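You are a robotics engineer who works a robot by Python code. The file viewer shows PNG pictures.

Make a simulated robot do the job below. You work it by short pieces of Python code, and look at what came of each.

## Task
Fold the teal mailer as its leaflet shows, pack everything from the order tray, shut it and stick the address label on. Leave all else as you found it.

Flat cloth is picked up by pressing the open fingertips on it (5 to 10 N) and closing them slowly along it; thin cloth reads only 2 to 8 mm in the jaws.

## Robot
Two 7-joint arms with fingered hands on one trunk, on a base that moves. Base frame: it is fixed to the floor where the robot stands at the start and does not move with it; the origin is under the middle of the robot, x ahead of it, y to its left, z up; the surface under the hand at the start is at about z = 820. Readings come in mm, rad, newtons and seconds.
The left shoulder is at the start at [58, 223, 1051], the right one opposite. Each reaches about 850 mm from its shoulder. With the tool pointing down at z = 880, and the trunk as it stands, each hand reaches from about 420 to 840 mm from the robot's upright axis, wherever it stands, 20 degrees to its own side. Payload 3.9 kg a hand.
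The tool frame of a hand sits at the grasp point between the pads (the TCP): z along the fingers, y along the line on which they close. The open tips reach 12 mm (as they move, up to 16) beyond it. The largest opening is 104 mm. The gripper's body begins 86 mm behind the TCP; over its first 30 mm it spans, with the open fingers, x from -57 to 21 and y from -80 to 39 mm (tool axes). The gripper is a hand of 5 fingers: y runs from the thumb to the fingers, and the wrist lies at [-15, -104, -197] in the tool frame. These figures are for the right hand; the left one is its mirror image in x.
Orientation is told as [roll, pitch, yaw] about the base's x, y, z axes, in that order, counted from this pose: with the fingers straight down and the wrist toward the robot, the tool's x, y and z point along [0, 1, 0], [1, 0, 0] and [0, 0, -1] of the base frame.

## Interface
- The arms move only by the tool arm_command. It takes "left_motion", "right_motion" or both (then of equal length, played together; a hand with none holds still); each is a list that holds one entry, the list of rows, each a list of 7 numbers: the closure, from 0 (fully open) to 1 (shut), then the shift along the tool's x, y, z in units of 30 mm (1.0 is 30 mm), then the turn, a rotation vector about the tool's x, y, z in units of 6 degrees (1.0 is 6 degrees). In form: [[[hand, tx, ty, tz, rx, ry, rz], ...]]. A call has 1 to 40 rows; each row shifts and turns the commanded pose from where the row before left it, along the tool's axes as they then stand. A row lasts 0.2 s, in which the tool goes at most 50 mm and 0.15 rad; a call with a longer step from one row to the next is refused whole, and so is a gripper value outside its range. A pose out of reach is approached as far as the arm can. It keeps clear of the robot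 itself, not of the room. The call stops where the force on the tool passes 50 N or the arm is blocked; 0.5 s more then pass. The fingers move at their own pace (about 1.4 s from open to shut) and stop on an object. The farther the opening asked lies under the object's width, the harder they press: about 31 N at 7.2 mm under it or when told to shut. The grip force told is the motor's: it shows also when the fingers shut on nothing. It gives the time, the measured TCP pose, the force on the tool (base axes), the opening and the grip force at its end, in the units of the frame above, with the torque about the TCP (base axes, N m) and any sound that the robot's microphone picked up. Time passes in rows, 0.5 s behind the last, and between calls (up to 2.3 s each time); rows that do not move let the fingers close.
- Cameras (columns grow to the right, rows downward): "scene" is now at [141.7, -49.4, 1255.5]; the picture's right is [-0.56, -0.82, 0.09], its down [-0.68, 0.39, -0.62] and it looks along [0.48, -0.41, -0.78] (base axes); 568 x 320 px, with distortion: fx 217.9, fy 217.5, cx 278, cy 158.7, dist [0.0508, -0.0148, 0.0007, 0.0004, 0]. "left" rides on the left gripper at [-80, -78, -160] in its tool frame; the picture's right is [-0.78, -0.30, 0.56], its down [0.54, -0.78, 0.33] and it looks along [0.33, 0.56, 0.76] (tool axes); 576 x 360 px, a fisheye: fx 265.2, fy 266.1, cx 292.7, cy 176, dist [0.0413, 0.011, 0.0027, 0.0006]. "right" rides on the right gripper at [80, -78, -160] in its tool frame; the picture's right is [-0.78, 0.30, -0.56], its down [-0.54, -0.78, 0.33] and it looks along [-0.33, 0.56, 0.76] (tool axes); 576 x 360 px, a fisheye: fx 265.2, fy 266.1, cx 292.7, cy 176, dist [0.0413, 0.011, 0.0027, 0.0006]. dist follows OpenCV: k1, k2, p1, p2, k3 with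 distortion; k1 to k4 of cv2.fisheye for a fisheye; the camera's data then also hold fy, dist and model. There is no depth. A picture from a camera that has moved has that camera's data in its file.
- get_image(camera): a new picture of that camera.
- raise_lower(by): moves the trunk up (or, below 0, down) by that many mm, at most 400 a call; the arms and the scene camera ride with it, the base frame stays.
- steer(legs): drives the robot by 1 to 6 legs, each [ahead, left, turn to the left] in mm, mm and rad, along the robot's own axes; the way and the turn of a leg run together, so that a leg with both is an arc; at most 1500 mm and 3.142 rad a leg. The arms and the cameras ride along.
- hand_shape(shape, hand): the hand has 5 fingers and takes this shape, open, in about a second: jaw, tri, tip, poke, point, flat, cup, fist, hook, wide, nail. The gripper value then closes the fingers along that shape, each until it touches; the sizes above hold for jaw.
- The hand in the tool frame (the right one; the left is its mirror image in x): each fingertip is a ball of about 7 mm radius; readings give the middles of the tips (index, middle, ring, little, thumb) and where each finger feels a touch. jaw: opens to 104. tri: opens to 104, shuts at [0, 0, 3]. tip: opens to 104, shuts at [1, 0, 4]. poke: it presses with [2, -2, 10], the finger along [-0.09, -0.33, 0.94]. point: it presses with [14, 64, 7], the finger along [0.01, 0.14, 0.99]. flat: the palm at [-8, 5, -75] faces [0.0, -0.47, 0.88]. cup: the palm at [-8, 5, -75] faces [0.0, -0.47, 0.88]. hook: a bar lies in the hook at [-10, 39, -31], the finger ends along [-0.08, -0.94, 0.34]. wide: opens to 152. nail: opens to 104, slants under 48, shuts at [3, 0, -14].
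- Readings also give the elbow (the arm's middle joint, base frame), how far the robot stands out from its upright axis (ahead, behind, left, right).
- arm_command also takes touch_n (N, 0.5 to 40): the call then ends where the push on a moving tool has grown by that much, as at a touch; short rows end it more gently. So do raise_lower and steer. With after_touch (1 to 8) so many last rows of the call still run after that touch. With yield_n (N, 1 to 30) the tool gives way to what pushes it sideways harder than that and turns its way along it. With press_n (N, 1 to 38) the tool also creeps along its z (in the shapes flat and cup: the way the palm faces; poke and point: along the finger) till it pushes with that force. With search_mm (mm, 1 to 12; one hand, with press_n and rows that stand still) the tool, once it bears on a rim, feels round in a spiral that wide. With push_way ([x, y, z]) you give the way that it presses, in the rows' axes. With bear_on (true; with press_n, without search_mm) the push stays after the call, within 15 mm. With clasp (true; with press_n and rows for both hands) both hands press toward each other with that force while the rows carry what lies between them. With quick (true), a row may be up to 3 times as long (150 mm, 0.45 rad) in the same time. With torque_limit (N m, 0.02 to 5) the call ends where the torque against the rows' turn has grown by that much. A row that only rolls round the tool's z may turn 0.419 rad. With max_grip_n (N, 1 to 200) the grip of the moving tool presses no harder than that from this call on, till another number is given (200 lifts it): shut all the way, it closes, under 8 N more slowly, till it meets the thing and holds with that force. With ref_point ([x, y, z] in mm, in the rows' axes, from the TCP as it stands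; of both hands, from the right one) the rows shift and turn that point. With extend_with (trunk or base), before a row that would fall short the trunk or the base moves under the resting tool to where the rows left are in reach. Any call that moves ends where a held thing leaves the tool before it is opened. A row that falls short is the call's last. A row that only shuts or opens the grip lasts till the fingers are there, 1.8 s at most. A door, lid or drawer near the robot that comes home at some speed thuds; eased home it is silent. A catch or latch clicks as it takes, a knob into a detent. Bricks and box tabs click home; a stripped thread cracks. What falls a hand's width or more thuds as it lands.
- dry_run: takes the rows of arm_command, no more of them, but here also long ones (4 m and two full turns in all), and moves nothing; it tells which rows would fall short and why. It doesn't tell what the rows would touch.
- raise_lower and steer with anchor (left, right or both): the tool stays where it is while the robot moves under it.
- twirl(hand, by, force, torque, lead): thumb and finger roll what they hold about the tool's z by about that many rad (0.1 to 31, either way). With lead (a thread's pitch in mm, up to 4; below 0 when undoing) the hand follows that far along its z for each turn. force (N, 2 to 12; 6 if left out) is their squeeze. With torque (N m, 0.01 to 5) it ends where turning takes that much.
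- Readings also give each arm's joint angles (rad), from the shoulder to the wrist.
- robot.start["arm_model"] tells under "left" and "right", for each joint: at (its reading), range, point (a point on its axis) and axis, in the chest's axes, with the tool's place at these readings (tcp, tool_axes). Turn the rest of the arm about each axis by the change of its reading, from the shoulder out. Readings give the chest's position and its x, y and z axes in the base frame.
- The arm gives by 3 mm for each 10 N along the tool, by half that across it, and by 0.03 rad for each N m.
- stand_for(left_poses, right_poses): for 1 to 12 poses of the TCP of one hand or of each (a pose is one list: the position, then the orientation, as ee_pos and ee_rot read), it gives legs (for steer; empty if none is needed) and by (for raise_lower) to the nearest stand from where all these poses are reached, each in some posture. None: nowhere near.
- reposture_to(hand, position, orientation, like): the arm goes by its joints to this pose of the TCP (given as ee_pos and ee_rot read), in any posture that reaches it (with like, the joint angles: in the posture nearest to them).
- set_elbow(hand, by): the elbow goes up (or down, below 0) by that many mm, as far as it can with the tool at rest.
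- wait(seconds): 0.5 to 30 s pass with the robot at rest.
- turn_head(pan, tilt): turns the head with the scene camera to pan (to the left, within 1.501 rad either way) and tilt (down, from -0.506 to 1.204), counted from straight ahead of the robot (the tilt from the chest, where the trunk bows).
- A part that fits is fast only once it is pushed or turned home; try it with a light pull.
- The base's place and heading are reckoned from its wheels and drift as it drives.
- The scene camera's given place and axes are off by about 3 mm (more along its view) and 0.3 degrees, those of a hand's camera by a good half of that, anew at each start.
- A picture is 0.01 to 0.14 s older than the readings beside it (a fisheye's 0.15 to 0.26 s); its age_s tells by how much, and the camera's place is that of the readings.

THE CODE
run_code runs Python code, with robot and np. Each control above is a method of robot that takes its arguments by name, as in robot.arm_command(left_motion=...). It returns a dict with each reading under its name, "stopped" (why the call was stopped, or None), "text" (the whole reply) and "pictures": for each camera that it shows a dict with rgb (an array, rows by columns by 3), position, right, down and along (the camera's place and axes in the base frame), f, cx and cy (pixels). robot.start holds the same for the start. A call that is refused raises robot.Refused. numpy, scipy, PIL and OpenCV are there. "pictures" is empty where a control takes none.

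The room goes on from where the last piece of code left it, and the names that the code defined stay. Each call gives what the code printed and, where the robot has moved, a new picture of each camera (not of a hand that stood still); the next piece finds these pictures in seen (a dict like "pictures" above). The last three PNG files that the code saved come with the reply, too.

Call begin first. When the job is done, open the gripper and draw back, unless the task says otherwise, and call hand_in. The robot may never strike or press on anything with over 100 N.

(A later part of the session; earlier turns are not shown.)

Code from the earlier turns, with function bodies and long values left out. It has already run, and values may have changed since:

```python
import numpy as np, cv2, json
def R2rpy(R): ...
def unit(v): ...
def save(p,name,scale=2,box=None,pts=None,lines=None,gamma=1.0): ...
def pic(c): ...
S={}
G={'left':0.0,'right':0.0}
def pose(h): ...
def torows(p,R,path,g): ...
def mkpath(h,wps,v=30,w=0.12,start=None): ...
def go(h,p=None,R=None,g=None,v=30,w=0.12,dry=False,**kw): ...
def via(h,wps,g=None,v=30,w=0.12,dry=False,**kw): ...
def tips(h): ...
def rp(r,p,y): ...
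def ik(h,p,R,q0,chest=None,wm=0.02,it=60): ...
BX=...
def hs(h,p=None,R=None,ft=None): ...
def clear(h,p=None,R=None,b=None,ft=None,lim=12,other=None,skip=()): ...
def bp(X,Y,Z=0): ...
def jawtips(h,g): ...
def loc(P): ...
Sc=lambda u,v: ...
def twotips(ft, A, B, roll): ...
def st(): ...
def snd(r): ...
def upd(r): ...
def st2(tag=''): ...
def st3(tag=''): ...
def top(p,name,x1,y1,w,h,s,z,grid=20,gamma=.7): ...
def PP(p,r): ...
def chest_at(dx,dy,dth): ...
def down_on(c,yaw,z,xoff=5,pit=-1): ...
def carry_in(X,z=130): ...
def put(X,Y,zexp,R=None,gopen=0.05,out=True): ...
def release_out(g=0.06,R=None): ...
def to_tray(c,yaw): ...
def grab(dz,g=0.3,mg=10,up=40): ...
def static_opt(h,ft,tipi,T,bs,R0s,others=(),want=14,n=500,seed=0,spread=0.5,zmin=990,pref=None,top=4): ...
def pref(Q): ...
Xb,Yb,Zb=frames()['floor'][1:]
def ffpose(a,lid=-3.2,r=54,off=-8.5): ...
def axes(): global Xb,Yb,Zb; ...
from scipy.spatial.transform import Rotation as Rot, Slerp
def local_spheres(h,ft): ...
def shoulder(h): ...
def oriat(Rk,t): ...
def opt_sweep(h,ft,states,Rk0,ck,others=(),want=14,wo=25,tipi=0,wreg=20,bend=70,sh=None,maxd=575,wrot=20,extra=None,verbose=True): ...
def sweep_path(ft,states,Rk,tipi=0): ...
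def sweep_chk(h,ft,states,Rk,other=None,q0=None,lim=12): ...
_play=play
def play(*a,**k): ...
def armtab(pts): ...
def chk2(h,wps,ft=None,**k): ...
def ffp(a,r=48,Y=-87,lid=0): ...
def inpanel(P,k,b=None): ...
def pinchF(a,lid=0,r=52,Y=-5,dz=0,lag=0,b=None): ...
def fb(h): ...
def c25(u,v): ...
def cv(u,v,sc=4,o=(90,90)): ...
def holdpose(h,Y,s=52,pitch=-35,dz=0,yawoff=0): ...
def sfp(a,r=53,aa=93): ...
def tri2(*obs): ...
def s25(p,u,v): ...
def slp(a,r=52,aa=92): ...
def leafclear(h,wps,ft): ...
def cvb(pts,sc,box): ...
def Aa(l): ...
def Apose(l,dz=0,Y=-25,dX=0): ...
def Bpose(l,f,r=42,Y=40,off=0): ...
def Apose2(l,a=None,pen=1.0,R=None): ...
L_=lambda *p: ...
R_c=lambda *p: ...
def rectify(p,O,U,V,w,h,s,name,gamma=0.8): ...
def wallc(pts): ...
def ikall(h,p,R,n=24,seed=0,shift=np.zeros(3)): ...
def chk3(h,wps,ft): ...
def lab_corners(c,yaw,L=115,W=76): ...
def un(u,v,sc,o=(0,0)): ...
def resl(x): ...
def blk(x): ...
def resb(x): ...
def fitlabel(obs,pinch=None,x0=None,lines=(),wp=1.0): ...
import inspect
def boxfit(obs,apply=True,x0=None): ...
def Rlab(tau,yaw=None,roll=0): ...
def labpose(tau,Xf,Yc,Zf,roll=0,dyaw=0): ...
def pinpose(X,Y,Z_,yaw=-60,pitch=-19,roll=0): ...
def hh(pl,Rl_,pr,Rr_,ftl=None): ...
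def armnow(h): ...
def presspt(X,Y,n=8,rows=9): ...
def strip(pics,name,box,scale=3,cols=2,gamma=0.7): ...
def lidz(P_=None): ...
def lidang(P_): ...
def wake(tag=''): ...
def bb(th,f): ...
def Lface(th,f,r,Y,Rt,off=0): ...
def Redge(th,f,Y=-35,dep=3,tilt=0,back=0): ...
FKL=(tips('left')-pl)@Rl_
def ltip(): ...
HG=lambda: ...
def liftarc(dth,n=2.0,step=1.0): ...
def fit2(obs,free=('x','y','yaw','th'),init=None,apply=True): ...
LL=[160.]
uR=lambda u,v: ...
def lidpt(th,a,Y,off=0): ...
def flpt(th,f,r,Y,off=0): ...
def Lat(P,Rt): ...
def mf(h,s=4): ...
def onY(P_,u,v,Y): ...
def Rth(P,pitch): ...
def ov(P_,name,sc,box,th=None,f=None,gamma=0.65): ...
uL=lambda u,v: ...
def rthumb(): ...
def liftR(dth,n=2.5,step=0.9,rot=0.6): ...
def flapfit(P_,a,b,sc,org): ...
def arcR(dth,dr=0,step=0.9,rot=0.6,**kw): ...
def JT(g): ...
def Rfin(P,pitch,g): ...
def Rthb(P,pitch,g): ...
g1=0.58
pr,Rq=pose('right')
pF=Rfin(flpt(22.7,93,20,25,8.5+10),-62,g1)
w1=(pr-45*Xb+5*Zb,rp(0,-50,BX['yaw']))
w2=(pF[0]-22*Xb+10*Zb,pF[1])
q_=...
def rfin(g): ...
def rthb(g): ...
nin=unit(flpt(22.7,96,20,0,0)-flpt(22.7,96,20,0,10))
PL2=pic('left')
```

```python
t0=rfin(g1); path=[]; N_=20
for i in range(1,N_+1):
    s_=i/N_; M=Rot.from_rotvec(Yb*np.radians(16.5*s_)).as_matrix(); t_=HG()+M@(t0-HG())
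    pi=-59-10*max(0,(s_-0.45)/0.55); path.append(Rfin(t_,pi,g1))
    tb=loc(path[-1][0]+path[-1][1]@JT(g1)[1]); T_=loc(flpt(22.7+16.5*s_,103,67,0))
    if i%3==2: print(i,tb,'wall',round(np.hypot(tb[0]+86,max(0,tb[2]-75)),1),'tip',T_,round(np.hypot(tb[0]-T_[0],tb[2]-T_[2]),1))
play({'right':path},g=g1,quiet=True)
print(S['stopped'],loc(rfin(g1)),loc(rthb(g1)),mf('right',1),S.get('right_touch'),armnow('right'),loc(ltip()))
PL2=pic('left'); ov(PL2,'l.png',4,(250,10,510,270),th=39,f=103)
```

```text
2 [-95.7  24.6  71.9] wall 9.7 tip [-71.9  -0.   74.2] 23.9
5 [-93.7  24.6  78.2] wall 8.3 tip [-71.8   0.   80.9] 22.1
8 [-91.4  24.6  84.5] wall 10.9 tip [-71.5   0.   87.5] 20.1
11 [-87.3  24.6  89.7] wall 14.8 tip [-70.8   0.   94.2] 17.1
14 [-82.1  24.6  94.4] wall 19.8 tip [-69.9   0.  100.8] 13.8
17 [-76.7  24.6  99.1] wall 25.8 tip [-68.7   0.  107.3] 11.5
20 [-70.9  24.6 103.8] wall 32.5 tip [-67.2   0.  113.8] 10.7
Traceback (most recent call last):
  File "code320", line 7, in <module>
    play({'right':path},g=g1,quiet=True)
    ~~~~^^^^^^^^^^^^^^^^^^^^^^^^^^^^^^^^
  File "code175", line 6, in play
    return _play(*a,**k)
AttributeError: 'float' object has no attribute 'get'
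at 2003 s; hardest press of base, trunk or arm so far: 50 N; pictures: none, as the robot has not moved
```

```python
print(G)
play({'right':path},g={'right':g1},quiet=True)
print(S['stopped'],loc(rfin(g1)),loc(rthb(g1)),mf('right',1),S.get('right_touch'),armnow('right'),loc(ltip()))
PL2=pic('left'); ov(PL2,'l.png',4,(250,10,510,270),th=39,f=103)
```

```text
{'left': 0.0, 'right': 0.58}
None [-50.3  24.9 156.6] [-71.5  24.7 104.2] [-2.25  0.57  0.7 ] [[10.0, 31.0, 12.0], None, None, None, None] (61, [106.2, -43.5, 826.8], [0.621, 0.195, -0.991, 1.871, -1.011, -0.77, 1.306]) [  3.8 125.7  79. ]
at 2008 s; hardest press of base, trunk or arm so far: 50 N; pictures: scene, right, l.png
```

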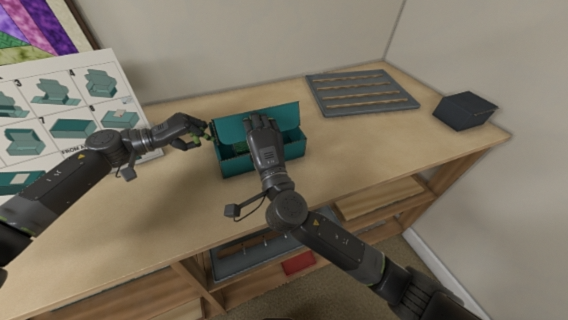

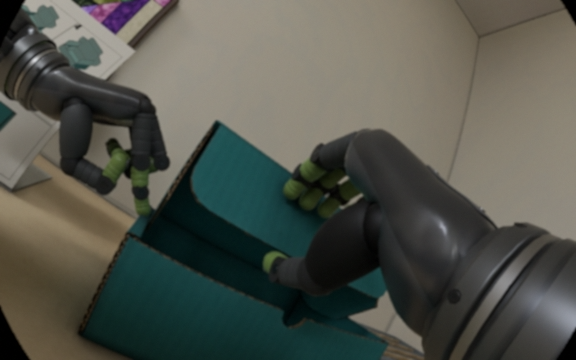

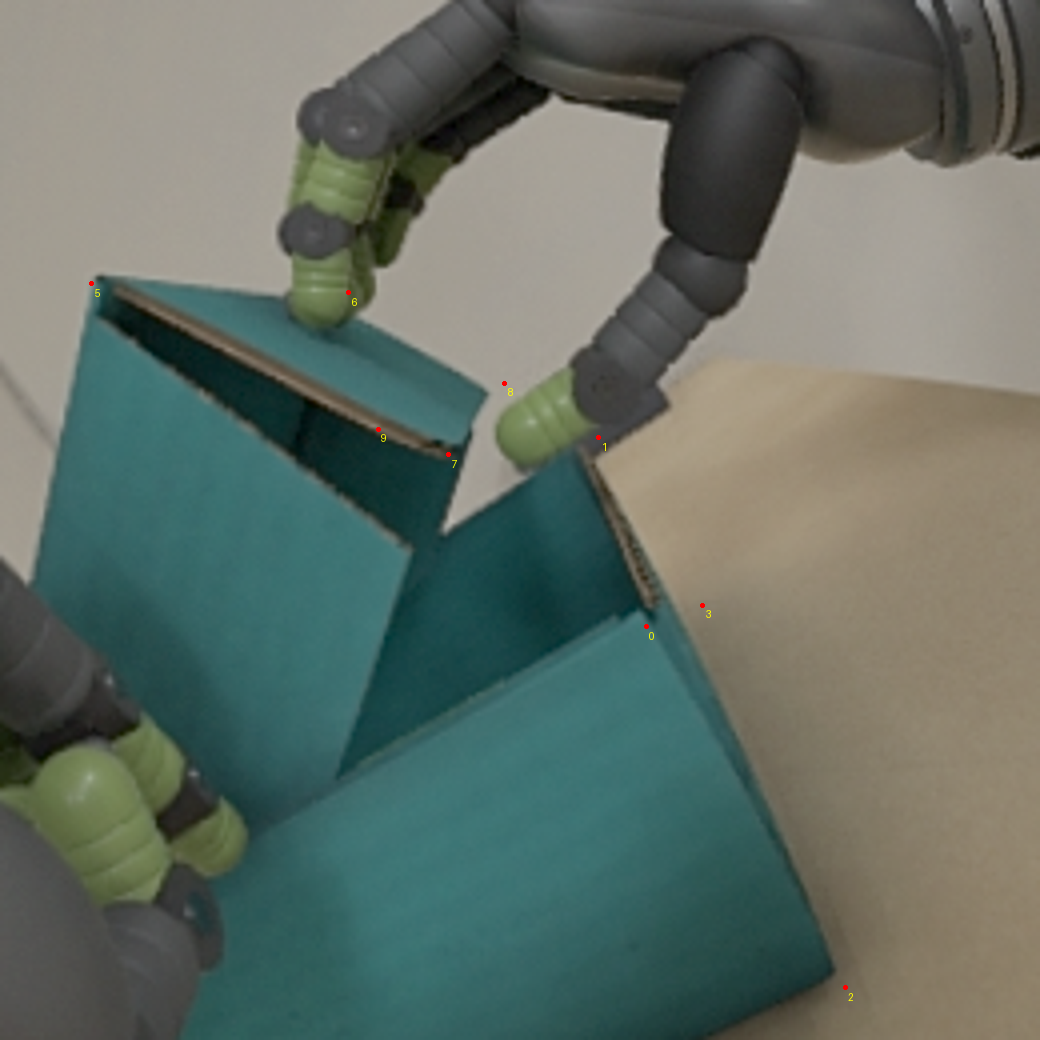

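```python
t0=rfin(g1)
go('right',*Rfin(t0,-74,g1),g=g1,v=1.5,w=0.02,quiet=True); print(loc(rfin(g1)),loc(rthb(g1)),S.get('right_touch'))
tb=rthb(g1)
pE=Rthb(tb,-85,g1); q_,e_,mg_,pts_=ik('right',*pE,np.array(S['right_joint angles']),it=60); print('tab',armtab(pts_),e_,clear('right',*pE,bb(38,88),jawtips('right',g1),14))
if armtab(pts_)>12:
    go('right',*pE,g=g1,v=1.5,w=0.02,quiet=True,touch_n=6)
print(S['stopped'],loc(rfin(g1)),loc(rthb(g1)),mf('right',1),S.get('right_touch'),armnow('right'))
PL2=pic('left'); ov(PL2,'l.png',4,(250,10,510,270),th=36,f=88)
```

```text
[-49.9  25.6 156.4] [-67.   25.5 102.6] [[9.9, 31.2, 12.0], [-7.1, 27.9, 11.9], None, None, None]
tab 1.150784824638329 3.7504794753012283e-13 F:thumb 3 | fF:tip1 -7,tip0 -7,tip2 -3,f1 8 | table:wrist -33
None [-49.9  25.6 156.4] [-67.   25.5 102.6] [-2.39 -1.27  0.92] [[10.0, 30.6, 12.2], [-7.3, 28.5, 11.9], None, None, None] (43, [100.2, -36.9, 825.3], [0.595, 0.185, -0.983, 1.817, -1.201, -0.721, 1.461])
at 2011 s; hardest press of base, trunk or arm so far: 50 N; pictures: scene, right, l.png
```

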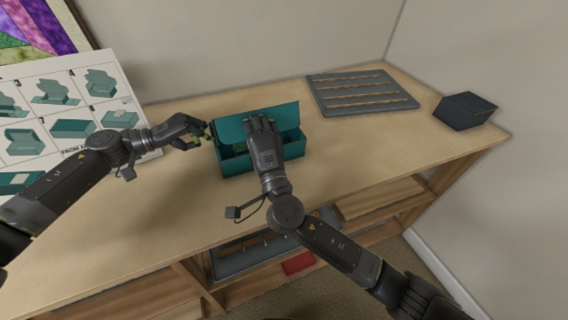

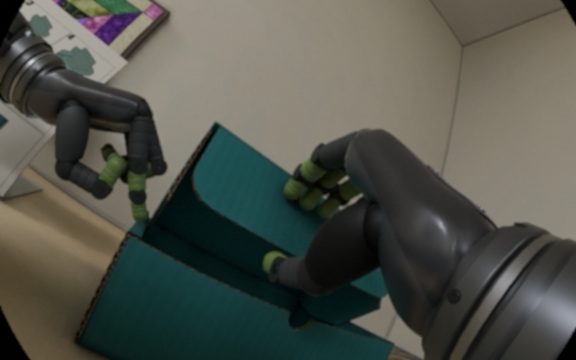

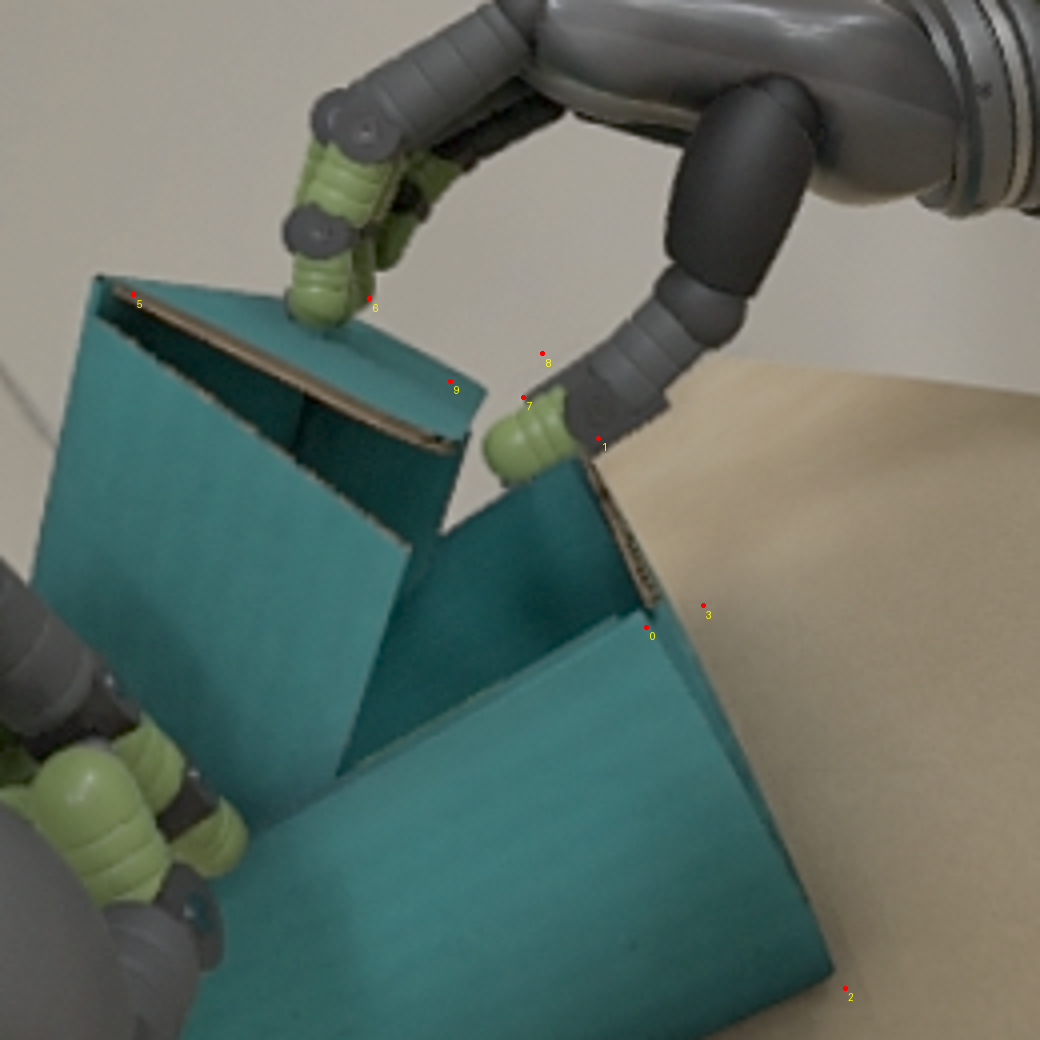

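```python
pr,Rq=pose('right')
go('right',pr-8.2*Xb+4.5*Zb,Rq,g=g1,v=1.2,quiet=True)
print(S['stopped'],loc(rfin(g1)),loc(rthb(g1)),mf('right',2),S.get('right_touch'))
PL2=pic('left'); ov(PL2,'l.png',4,(250,10,510,270),th=36,f=88)
```

```text
None [-57.1  25.2 160.8] [-74.4  25.1 107. ] [ 0.15  0.09 -0.34] None
at 2015 s; hardest press of base, trunk or arm so far: 50 N; pictures: scene, right, l.png
```

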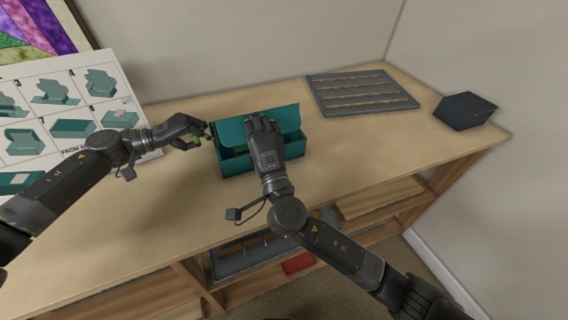

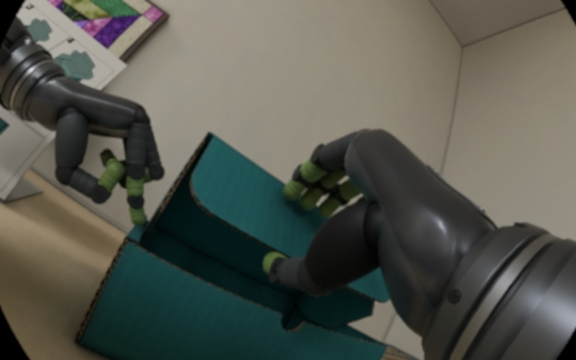

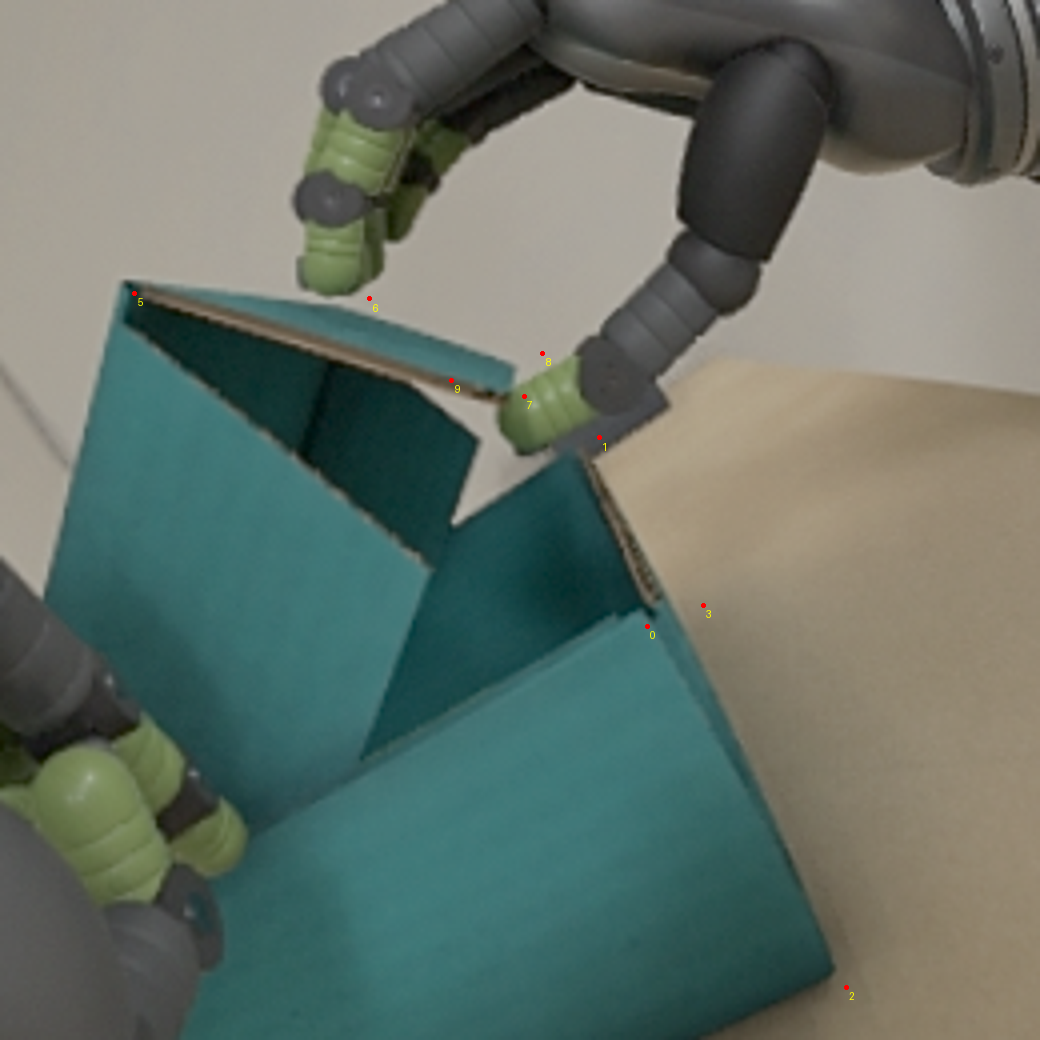

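```python
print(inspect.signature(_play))
th,f=flapfit(PL2,(140,291),(470,388),4,(250,10))
tb=rthb(g1); g2=0.19; N_=12
gs=[g1+(g2-g1)*(i+1)/N_ for i in range(N_)]
path=[Rthb(tb+Xb*7*(i+1)/N_,-74,gs[i]) for i in range(N_)]
import dis
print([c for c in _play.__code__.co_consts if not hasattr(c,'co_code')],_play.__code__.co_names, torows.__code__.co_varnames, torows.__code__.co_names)
```

```text
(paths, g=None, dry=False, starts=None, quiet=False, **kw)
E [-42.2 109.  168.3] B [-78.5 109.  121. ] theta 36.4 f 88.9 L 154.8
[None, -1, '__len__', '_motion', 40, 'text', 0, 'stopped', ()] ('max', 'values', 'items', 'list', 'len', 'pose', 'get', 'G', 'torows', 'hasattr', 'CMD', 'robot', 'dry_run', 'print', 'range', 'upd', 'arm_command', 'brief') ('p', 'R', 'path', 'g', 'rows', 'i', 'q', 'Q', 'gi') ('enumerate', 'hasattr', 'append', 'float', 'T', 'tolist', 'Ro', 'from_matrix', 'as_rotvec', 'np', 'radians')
at 2015 s; hardest press of base, trunk or arm so far: 50 N; pictures: none, as the robot has not moved
```

```python
play({'right':path},g={'right':gs},quiet=True); G['right']=g2
print(S['stopped'],loc(rfin(g2)),loc(rthb(g2)),S['right_width'],S.get('right_touch'))
P1=pic('left'); ov(P1,'l0.png',3,(230,0,510,260),th=36,f=90)
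tb=rthb(g2); E_=flpt(36.4,90,0,25); d=E_-tb; ang=np.degrees(np.arctan2(d[2],d@Xb)); print('thumb->fold',ang,np.linalg.norm(d))
```

```text
None [-37.3  24.3 201.5] [-65.3  24.6 107.7] 82.7 [None, None, None, None, [0.3, -43.4, -5.4]]
thumb->fold 69.03120051454094 64.50376615608496
at 2017 s; hardest press of base, trunk or arm so far: 50 N; pictures: scene, right, l0.png
```

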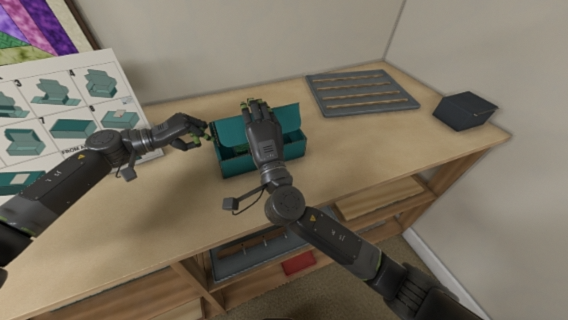

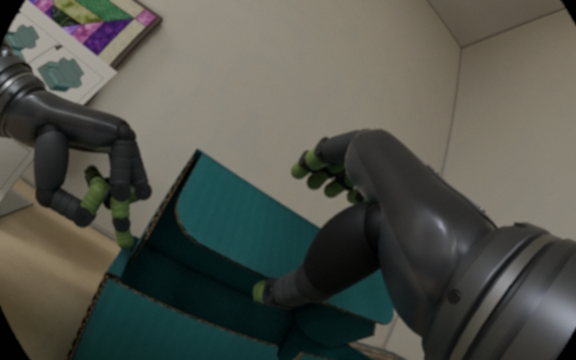

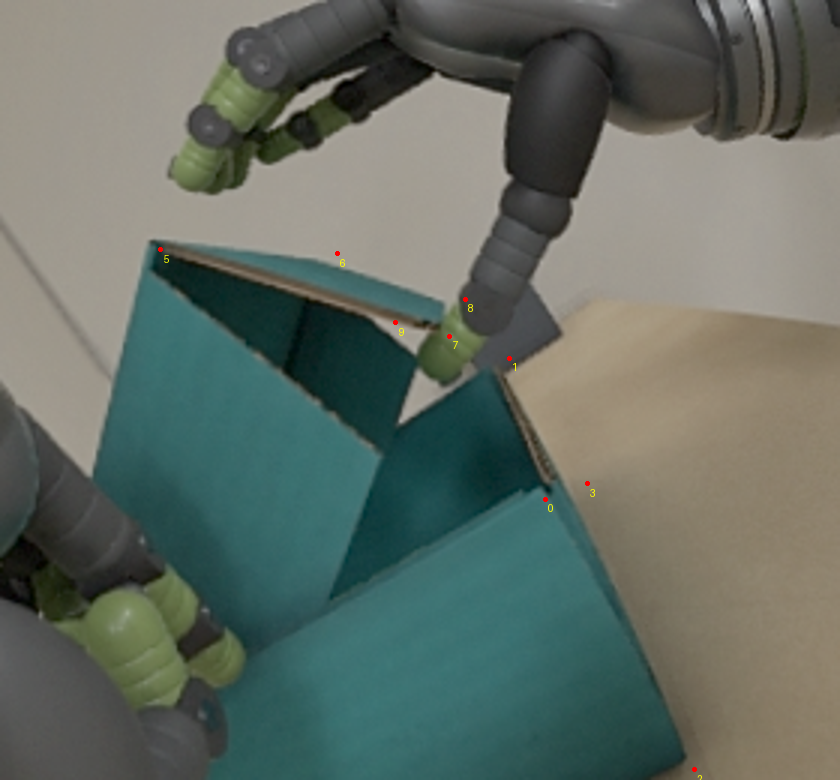

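```python
tb=rthb(g2); g3=0.55; N_=11
gs=[g2+(g3-g2)*(i+1)/N_ for i in range(N_)]
path=[Rthb(tb+(-7*Xb+6*Zb)*min(1,(i+1)/8),-74-2*(i+1)/N_,gs[i]) for i in range(N_)]
play({'right':path},g={'right':gs},quiet=True); G['right']=g3
print(S['stopped'],loc(rfin(g3)),loc(rthb(g3)),S['right_width'],mf('right',1),S.get('right_touch'),armnow('right'))
PL2=pic('left'); ov(PL2,'l.png',4,(250,10,510,270),th=36,f=86); PR2=pic('right'); save(PR2,'r.png',6,(220,200,380,320),gamma=0.5)
```

```text
None [-57.4  25.2 171.6] [-73.4  25.2 114. ] 47.0 [ 0.08 -0.1  -0.64] [None, None, None, None, [0.3, -27.0, -6.4]] (49, [100.3, -34.0, 823.8], [0.588, 0.19, -0.983, 1.847, -1.236, -0.726, 1.473])
at 2021 s; hardest press of base, trunk or arm so far: 50 N; pictures: scene, right, l.png, r.png
```

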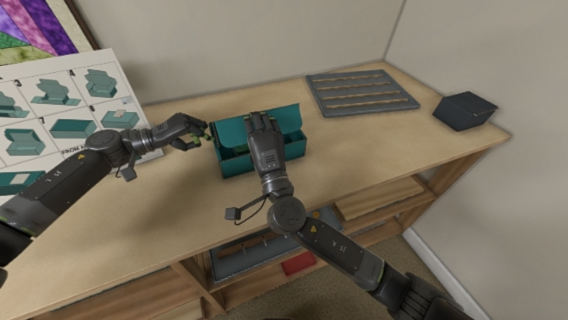

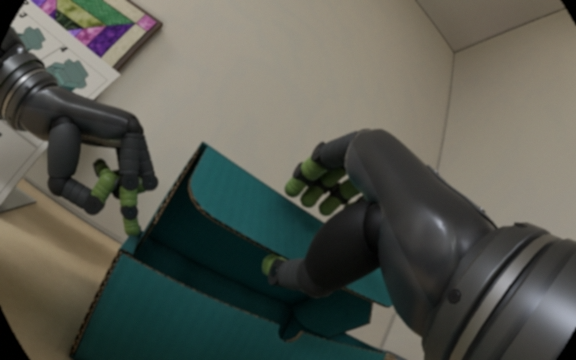

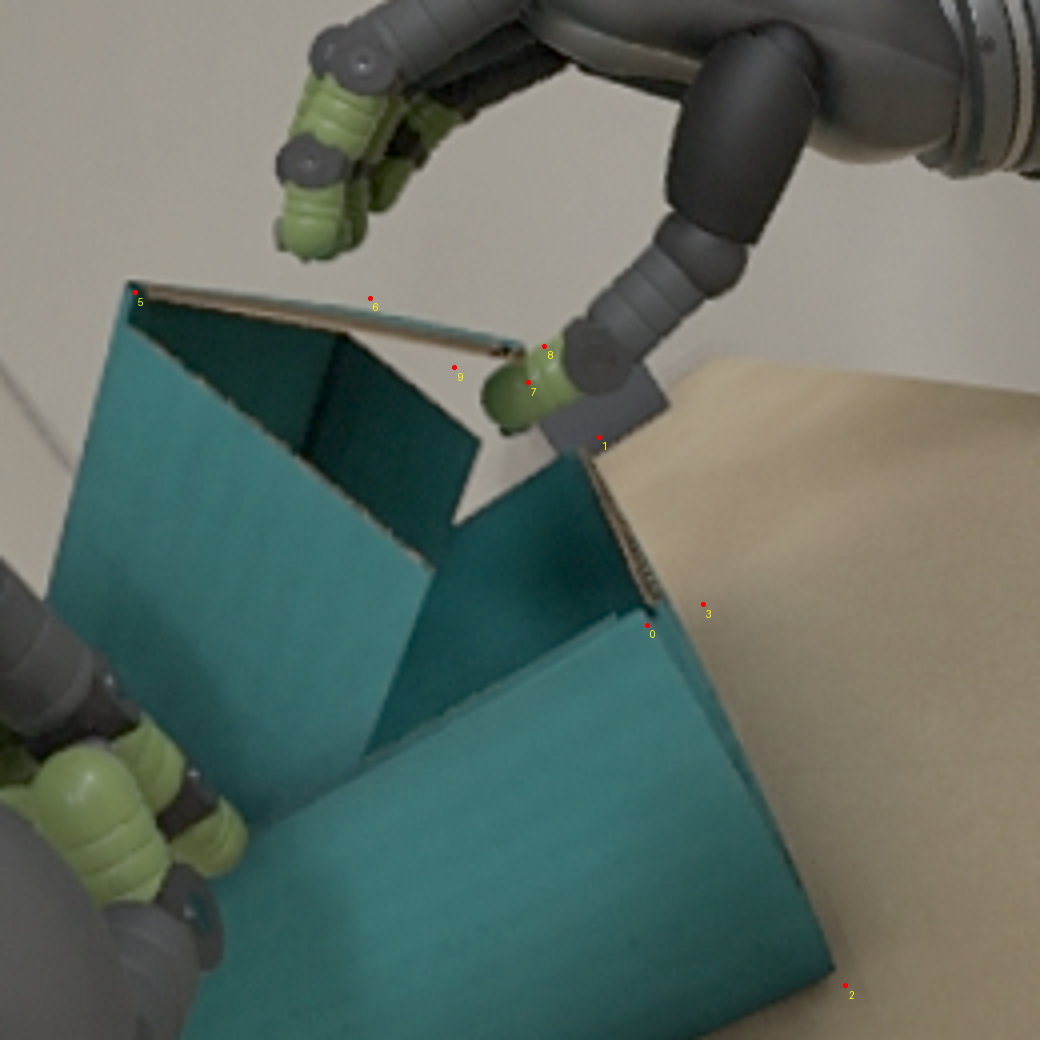

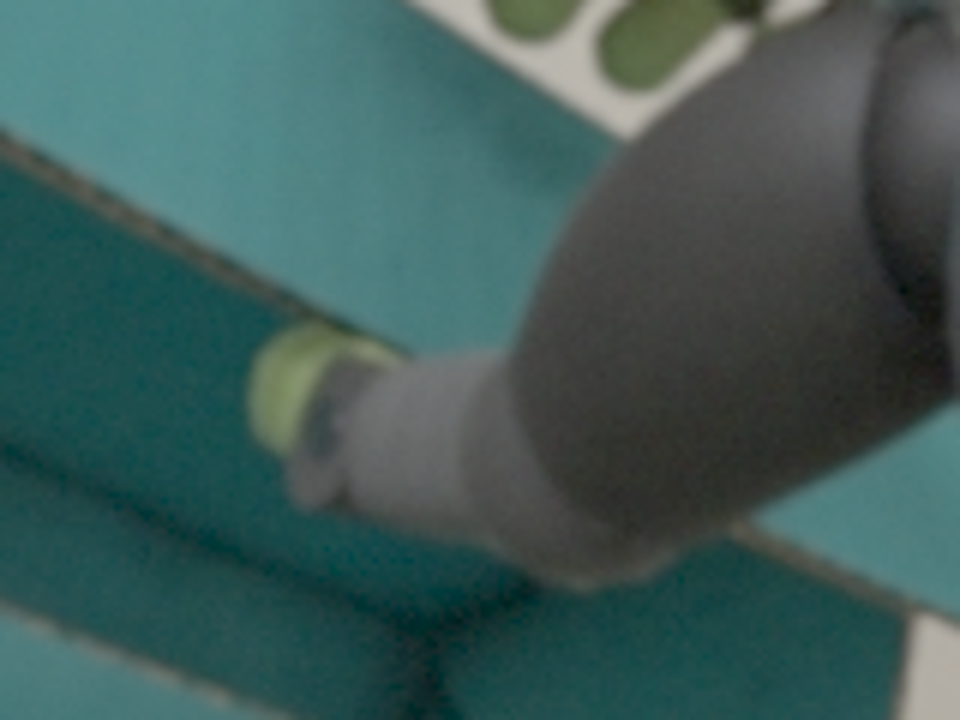

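```python
th,f=flapfit(PL2,(146,291),(480,347),4,(250,10)); BX.update(lid=90-th,fF=f)
RH2=rp(0,-38,BX['yaw']-85)
pl,Rl_=pose('left')
pT=Lat(lidpt(th,138,88,8.5+10),RH2)
wL=[(pl+np.array([0,0,25.])+12*Yb,Rl_),Lat(bp(0,150,185),RH2),Lat(lidpt(th,135,100,8.5+28),RH2),pT]
chk2('left',wL,FKL,lim=9,other=hs('right')); print(leafclear('left',wL,FKL),hh(*pT,*pose('right')))
via('left',wL[:1],v=5,quiet=True)
via('left',wL[1:],v=12,w=0.06,quiet=True); print(loc(ltip()),mf('right',1),S.get('right_touch'))
PL2=pic('left'); ov(PL2,'l.png',4,(250,100,576,360)); PR2=pic('right'); ov(PR2,'r.png',3,(80,60,400,360))
```

```text
E [-42.9 109.  167.4] B [-83.6 109.  125.4] theta 35.9 f 81.8 L 154.9
   0 [693.  40. 915.] ik 0 SL:tip0 8 | tL:tip0 8 | fL:f0 7,tip0 8
n 12 ik worst 0.0 margin 0.91 elbow zmin 966 end elbow [ 647.  483. 1059.]
   arm-table clearance min 87
67 (53, 'f0', 'tip0')
[-18.9  88.6 170.8] [-0.05  0.18 -0.22] None
at 2028 s; hardest press of base, trunk or arm so far: 50 N; pictures: scene, left, l.png, r.png
```

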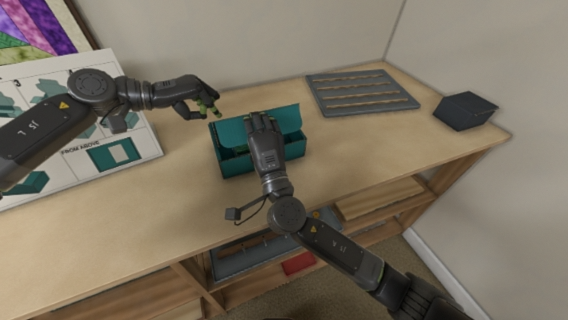

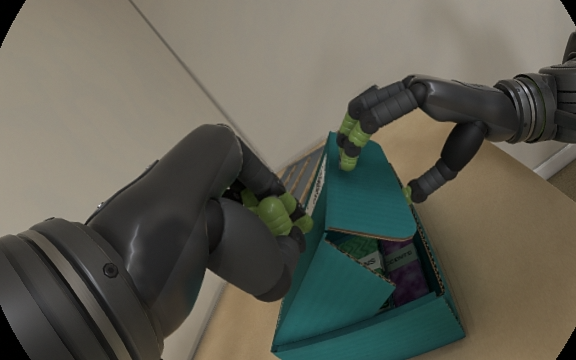

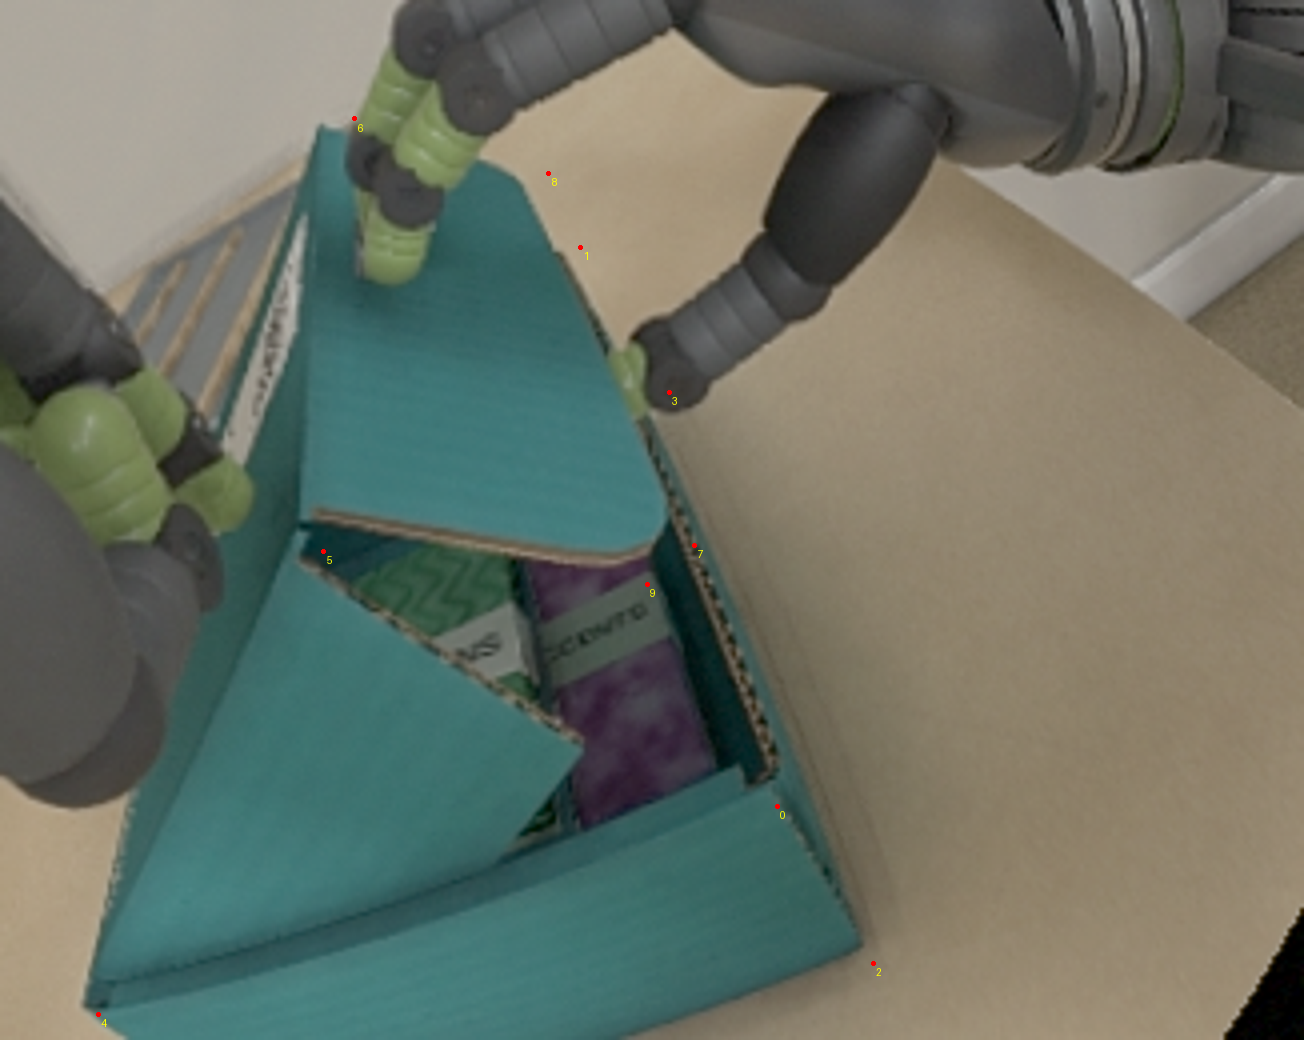

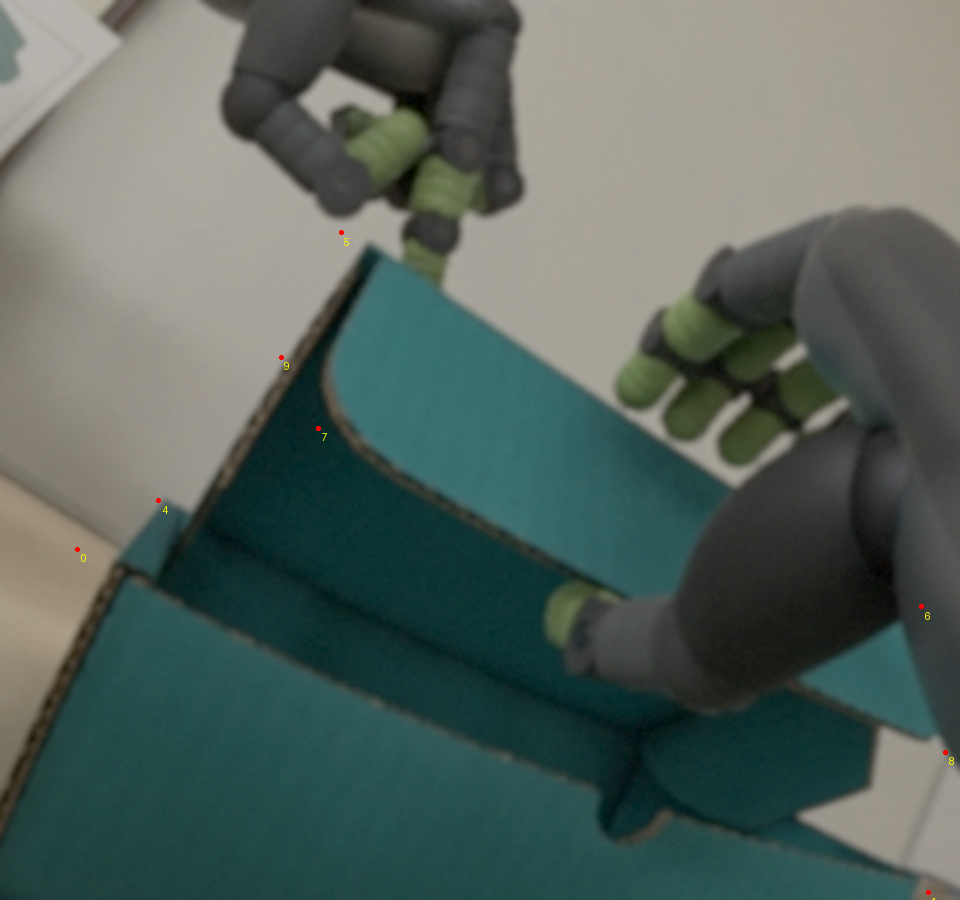

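```python
uL=lambda u,v: un(u,v,4,(250,100)); uR=lambda u,v: un(u,v,3,(80,60))
obs=[(PL2,(-85.5,122,76),uL(768,778)),(PL2,(-83.5,126,-1),uL(861,942)),(PL2,(83,126,76),uL(85,1003)),(PL2,('lid',None,114.5),uL(303,527)),(PL2,('lid',None,-114.5),uL(322,127)),(PL2,('fl',67,96),uL(667,520)),(PL2,('fl',67,-96),uL(522,184)),
     (PR2,(-85.5,123,76),uR(120,567)),(PR2,('lid',None,114.5),uR(372,248)),(PR2,(83,126,76),uR(165,503))]
d_=fit2(obs,('x','y','yaw','th','f')); th=d_['th']; f=d_['f']
print(loc(ltip()),loc(rthb(g3)),loc(flpt(th,f,67,25)),np.degrees(R2rpy(pose('right')[1])))
RH2=pose('left')[1]
go('left',*Lat(lidpt(th,138,85,8.5+3),RH2),v=3,quiet=True); print(loc(ltip()),mf('left',1),mf('right',1))
go('left',*Lat(lidpt(th,138,85,8.5-3),RH2),v=1.2,quiet=True); print(loc(ltip()),mf('left',1),mf('right',1),S.get('left_touch'),S.get('right_touch'))
PL2=pic('left'); ov(PL2,'l.png',4,(250,100,576,360))
```

```text
{'x': 633.1, 'y': -86.4, 'yaw': -23.4, 'th': 36.5, 'f': 82.0} res [-0.9 -3.2 -0.4  1.2  2.1  0.8 -0.2  0.7  1.6  0.1 -1.2  0.5 -0.8 -1.8
 -0.5  2.2 -3.1 -0.4  0.1  0.3]
[-22.2  94.4 170.9] [-78.1  31.7 112.7] [-89.   25.  120.5] [-6.36110936e-15 -7.58023163e+01 -2.52101430e+01]
[-22.5  85.6 168.4] [0.14 0.31 0.  ] [-0.07  0.01 -0.33]
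[-23.4  85.2 162.5] [0.77 0.68 0.82] [-0.73  0.03 -1.69] [[-6.1, -3.9, 6.5], None, None, None, None] [None, None, None, None, [-0.5, -28.9, -6.8]]
at 2034 s; hardest press of base, trunk or arm so far: 50 N; pictures: scene, left, l.png
```

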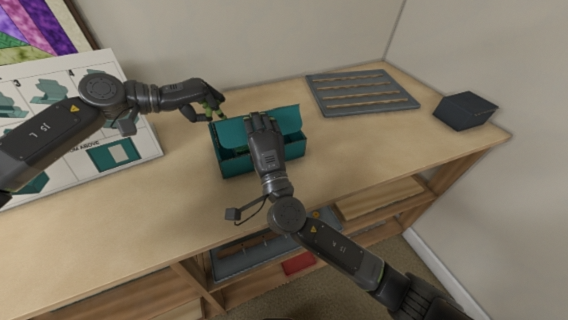

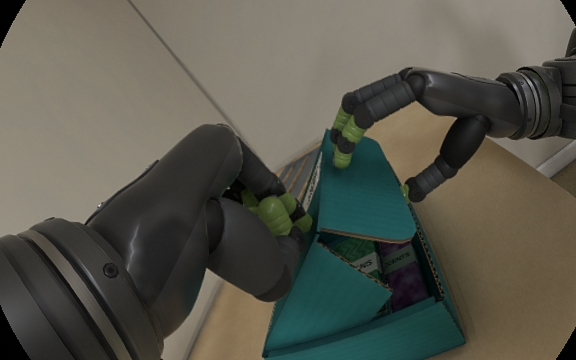

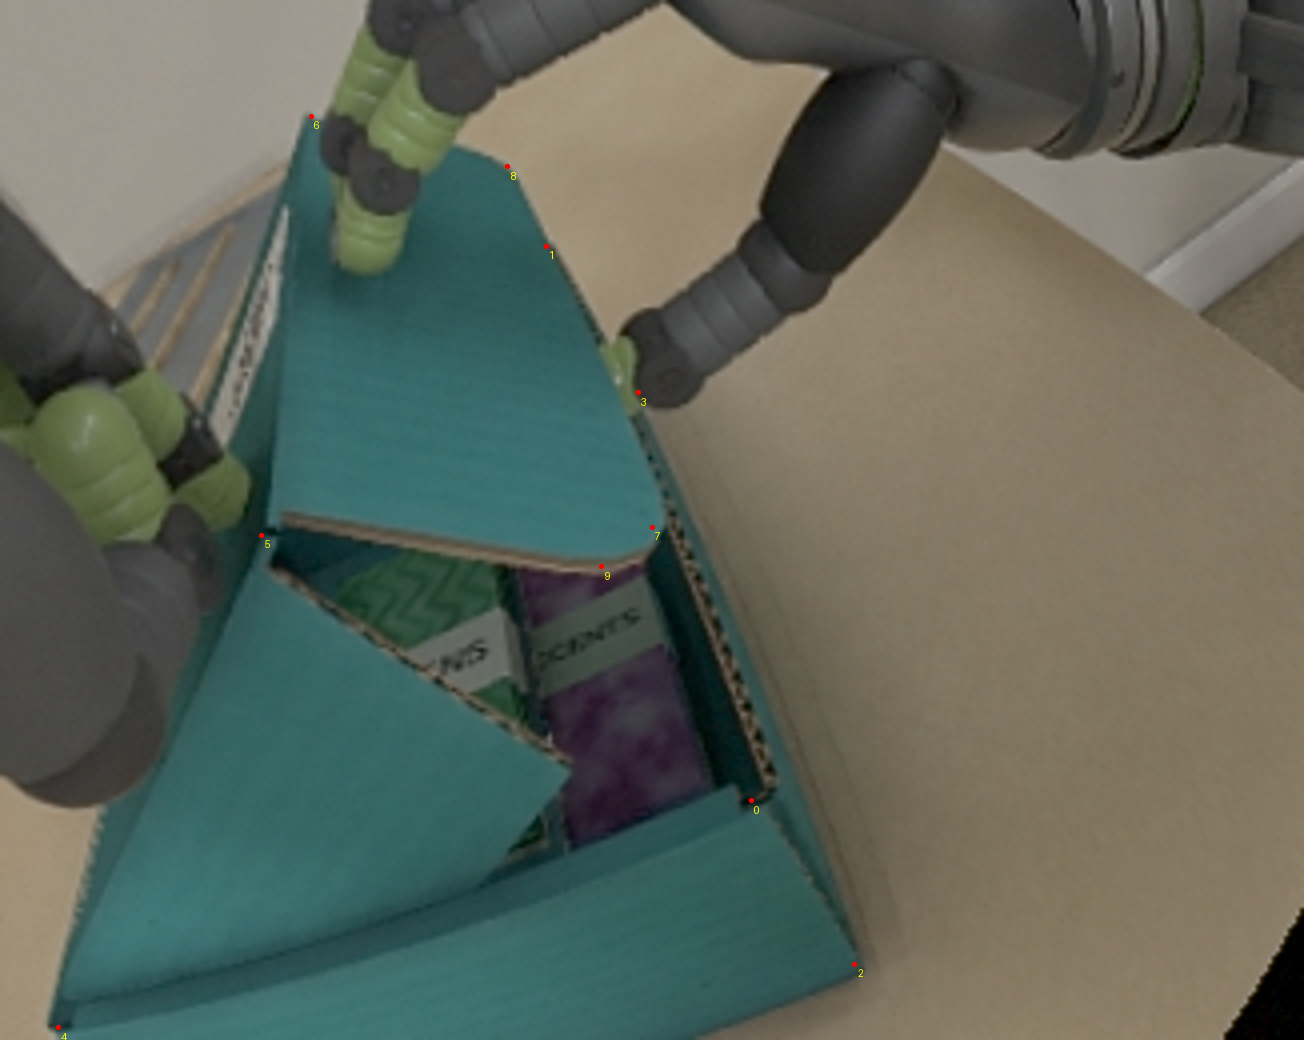

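```python
th0,f0=35.8,80.5
offT=rthb(g3)-flpt(th0,f0,67,0); offL=ltip()-lidpt(th0,138,0,8.5); RRq=pose('right')[1]; RLq=pose('left')[1]
print(offT@Xb,offT@Yb,offT[2],offL@Xb,offL@Yb,offL[2])
def both(a,b,N_,bias=0):
    pl_=[];pr_=[]
    for i in range(1,N_+1):
        s_=i/N_; t_=a[0]+(b[0]-a[0])*s_; f_=a[1]+(b[1]-a[1])*s_
        pl_.append(Lat(lidpt(t_,138,0,8.5)+offL,RLq)); pr_.append((flpt(t_,f_,67,0)+offT+Zb*bias*s_-RRq@JT(g3)[1],RRq))
    return {'left':pl_,'right':pr_}
P_=both((th0,f0),(31,60),12)
q_,e_,mg_,pts_=ik('right',*P_['right'][-1],np.array(S['right_joint angles']),it=60); print('tab',armtab(pts_),loc(P_['right'][-1][0]))
play(P_,quiet=True); print(S['stopped'],loc(ltip()),loc(rthb(g3)),mf('left',1),mf('right',1),S.get('right_touch'))
PL2=pic('left'); ov(PL2,'l.png',4,(250,100,576,360),th=31,f=60)
```

```text
12.495868980261317 31.513252366330665 -7.097287249382134 1.3567906695760976 83.71981183551304 -2.8088848443242114
tab 57.58283224388197 [-91.6  31.3 145.8]
None [-31.2  83.5 153.2] [-95.8  32.7 116.6] [ 0.43 -0.67  2.29] [-0.94  0.36 -1.88] [None, None, None, None, [0.0, -29.3, -8.4]]
at 2039 s; hardest press of base, trunk or arm so far: 50 N; pictures: scene, right, left, l.png
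```

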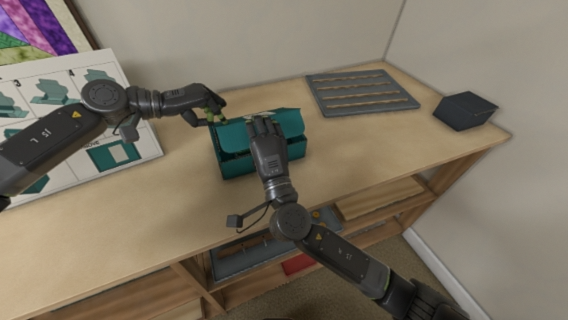

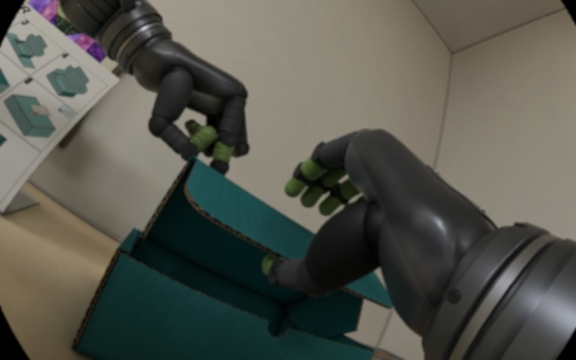

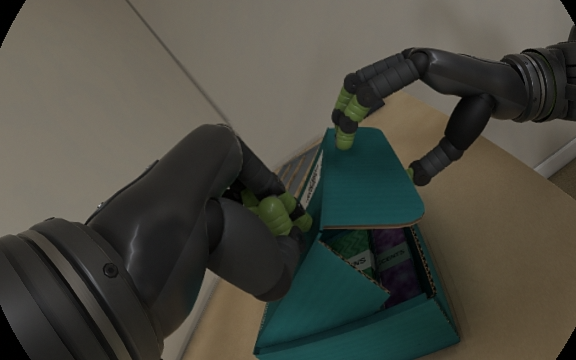

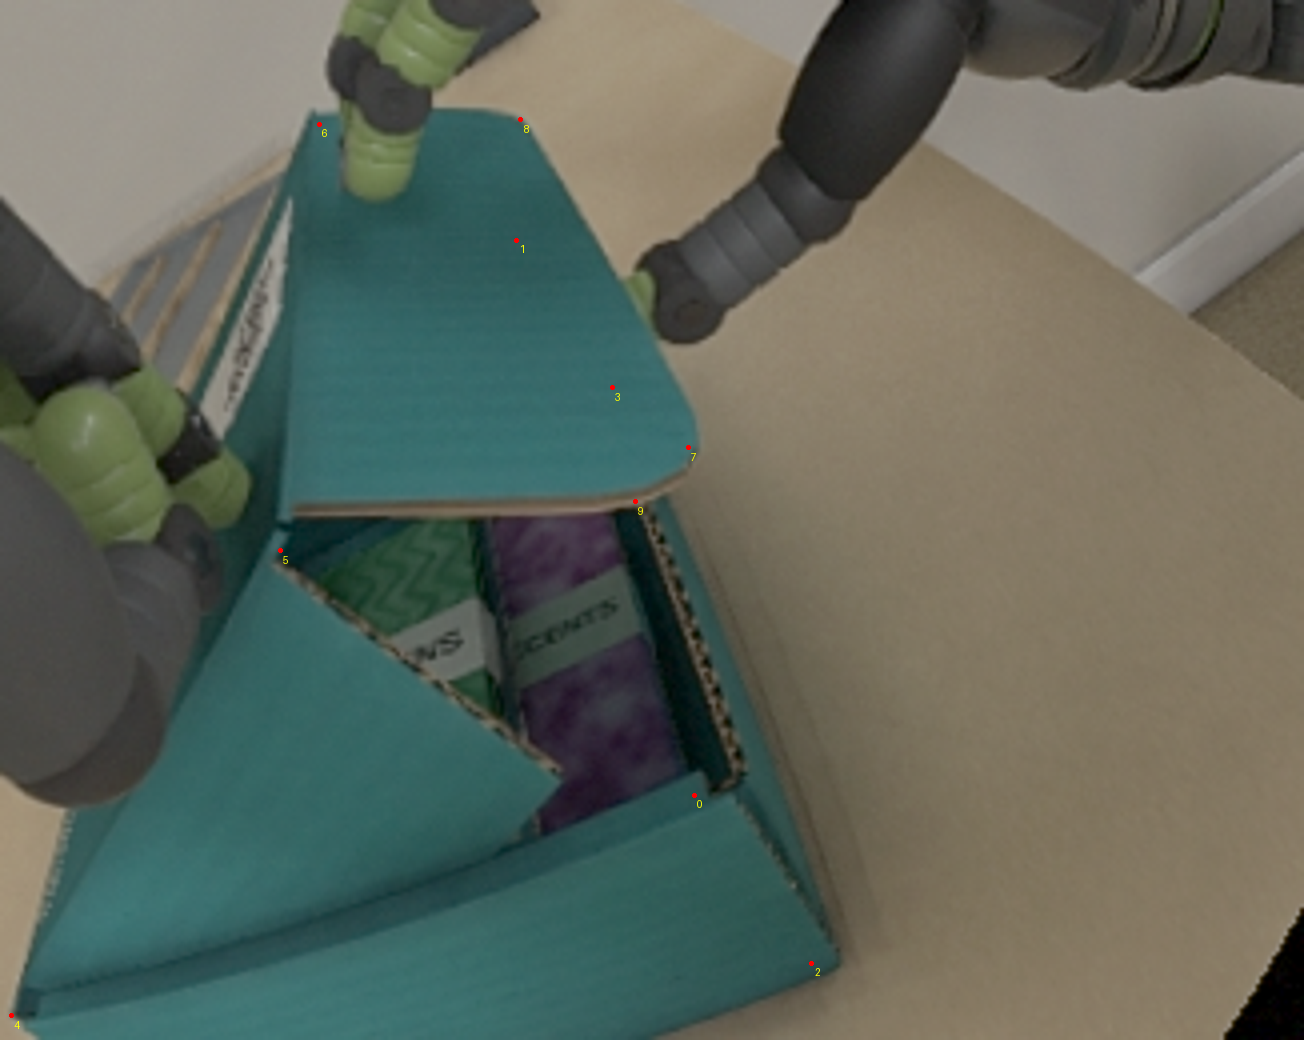

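```python
P_=both((31,60),(25,33),14,bias=1.5)
play(P_,quiet=True); print(S['stopped'],loc(ltip()),loc(rthb(g3)),mf('left',1),mf('right',2),S.get('right_touch'),armnow('right'))
P1=pic('left'); ov(P1,'l0.png',3,(250,80,576,360),th=25,f=33)
P_=both((25,33),(29,58),12)
play(P_,quiet=True); print(S['stopped'],loc(ltip()),loc(rthb(g3)),mf('left',1),mf('right',2),S.get('right_touch'))
PL2=pic('left'); ov(PL2,'l.png',3,(250,80,576,360),th=29,f=58)
```

```text
None [-36.8  85.5 140. ] [-111.4   31.5  124.5] [ 0.63 -0.63  2.77] [-0.26 -0.42 -1.24] [None, None, None, None, [0.2, -28.8, -12.8]] (73, [78.2, -35.0, 814.2], [0.538, 0.232, -0.986, 1.99, -1.176, -0.761, 1.363])
None [-31.3  83.8 146.8] [-100.4   30.9  112.8] [ 0.24 -0.13  0.2 ] [-0.03  0.1   0.11] None
at 2052 s; hardest press of base, trunk or arm so far: 50 N; pictures: scene, right, left, l0.png, l.png
```

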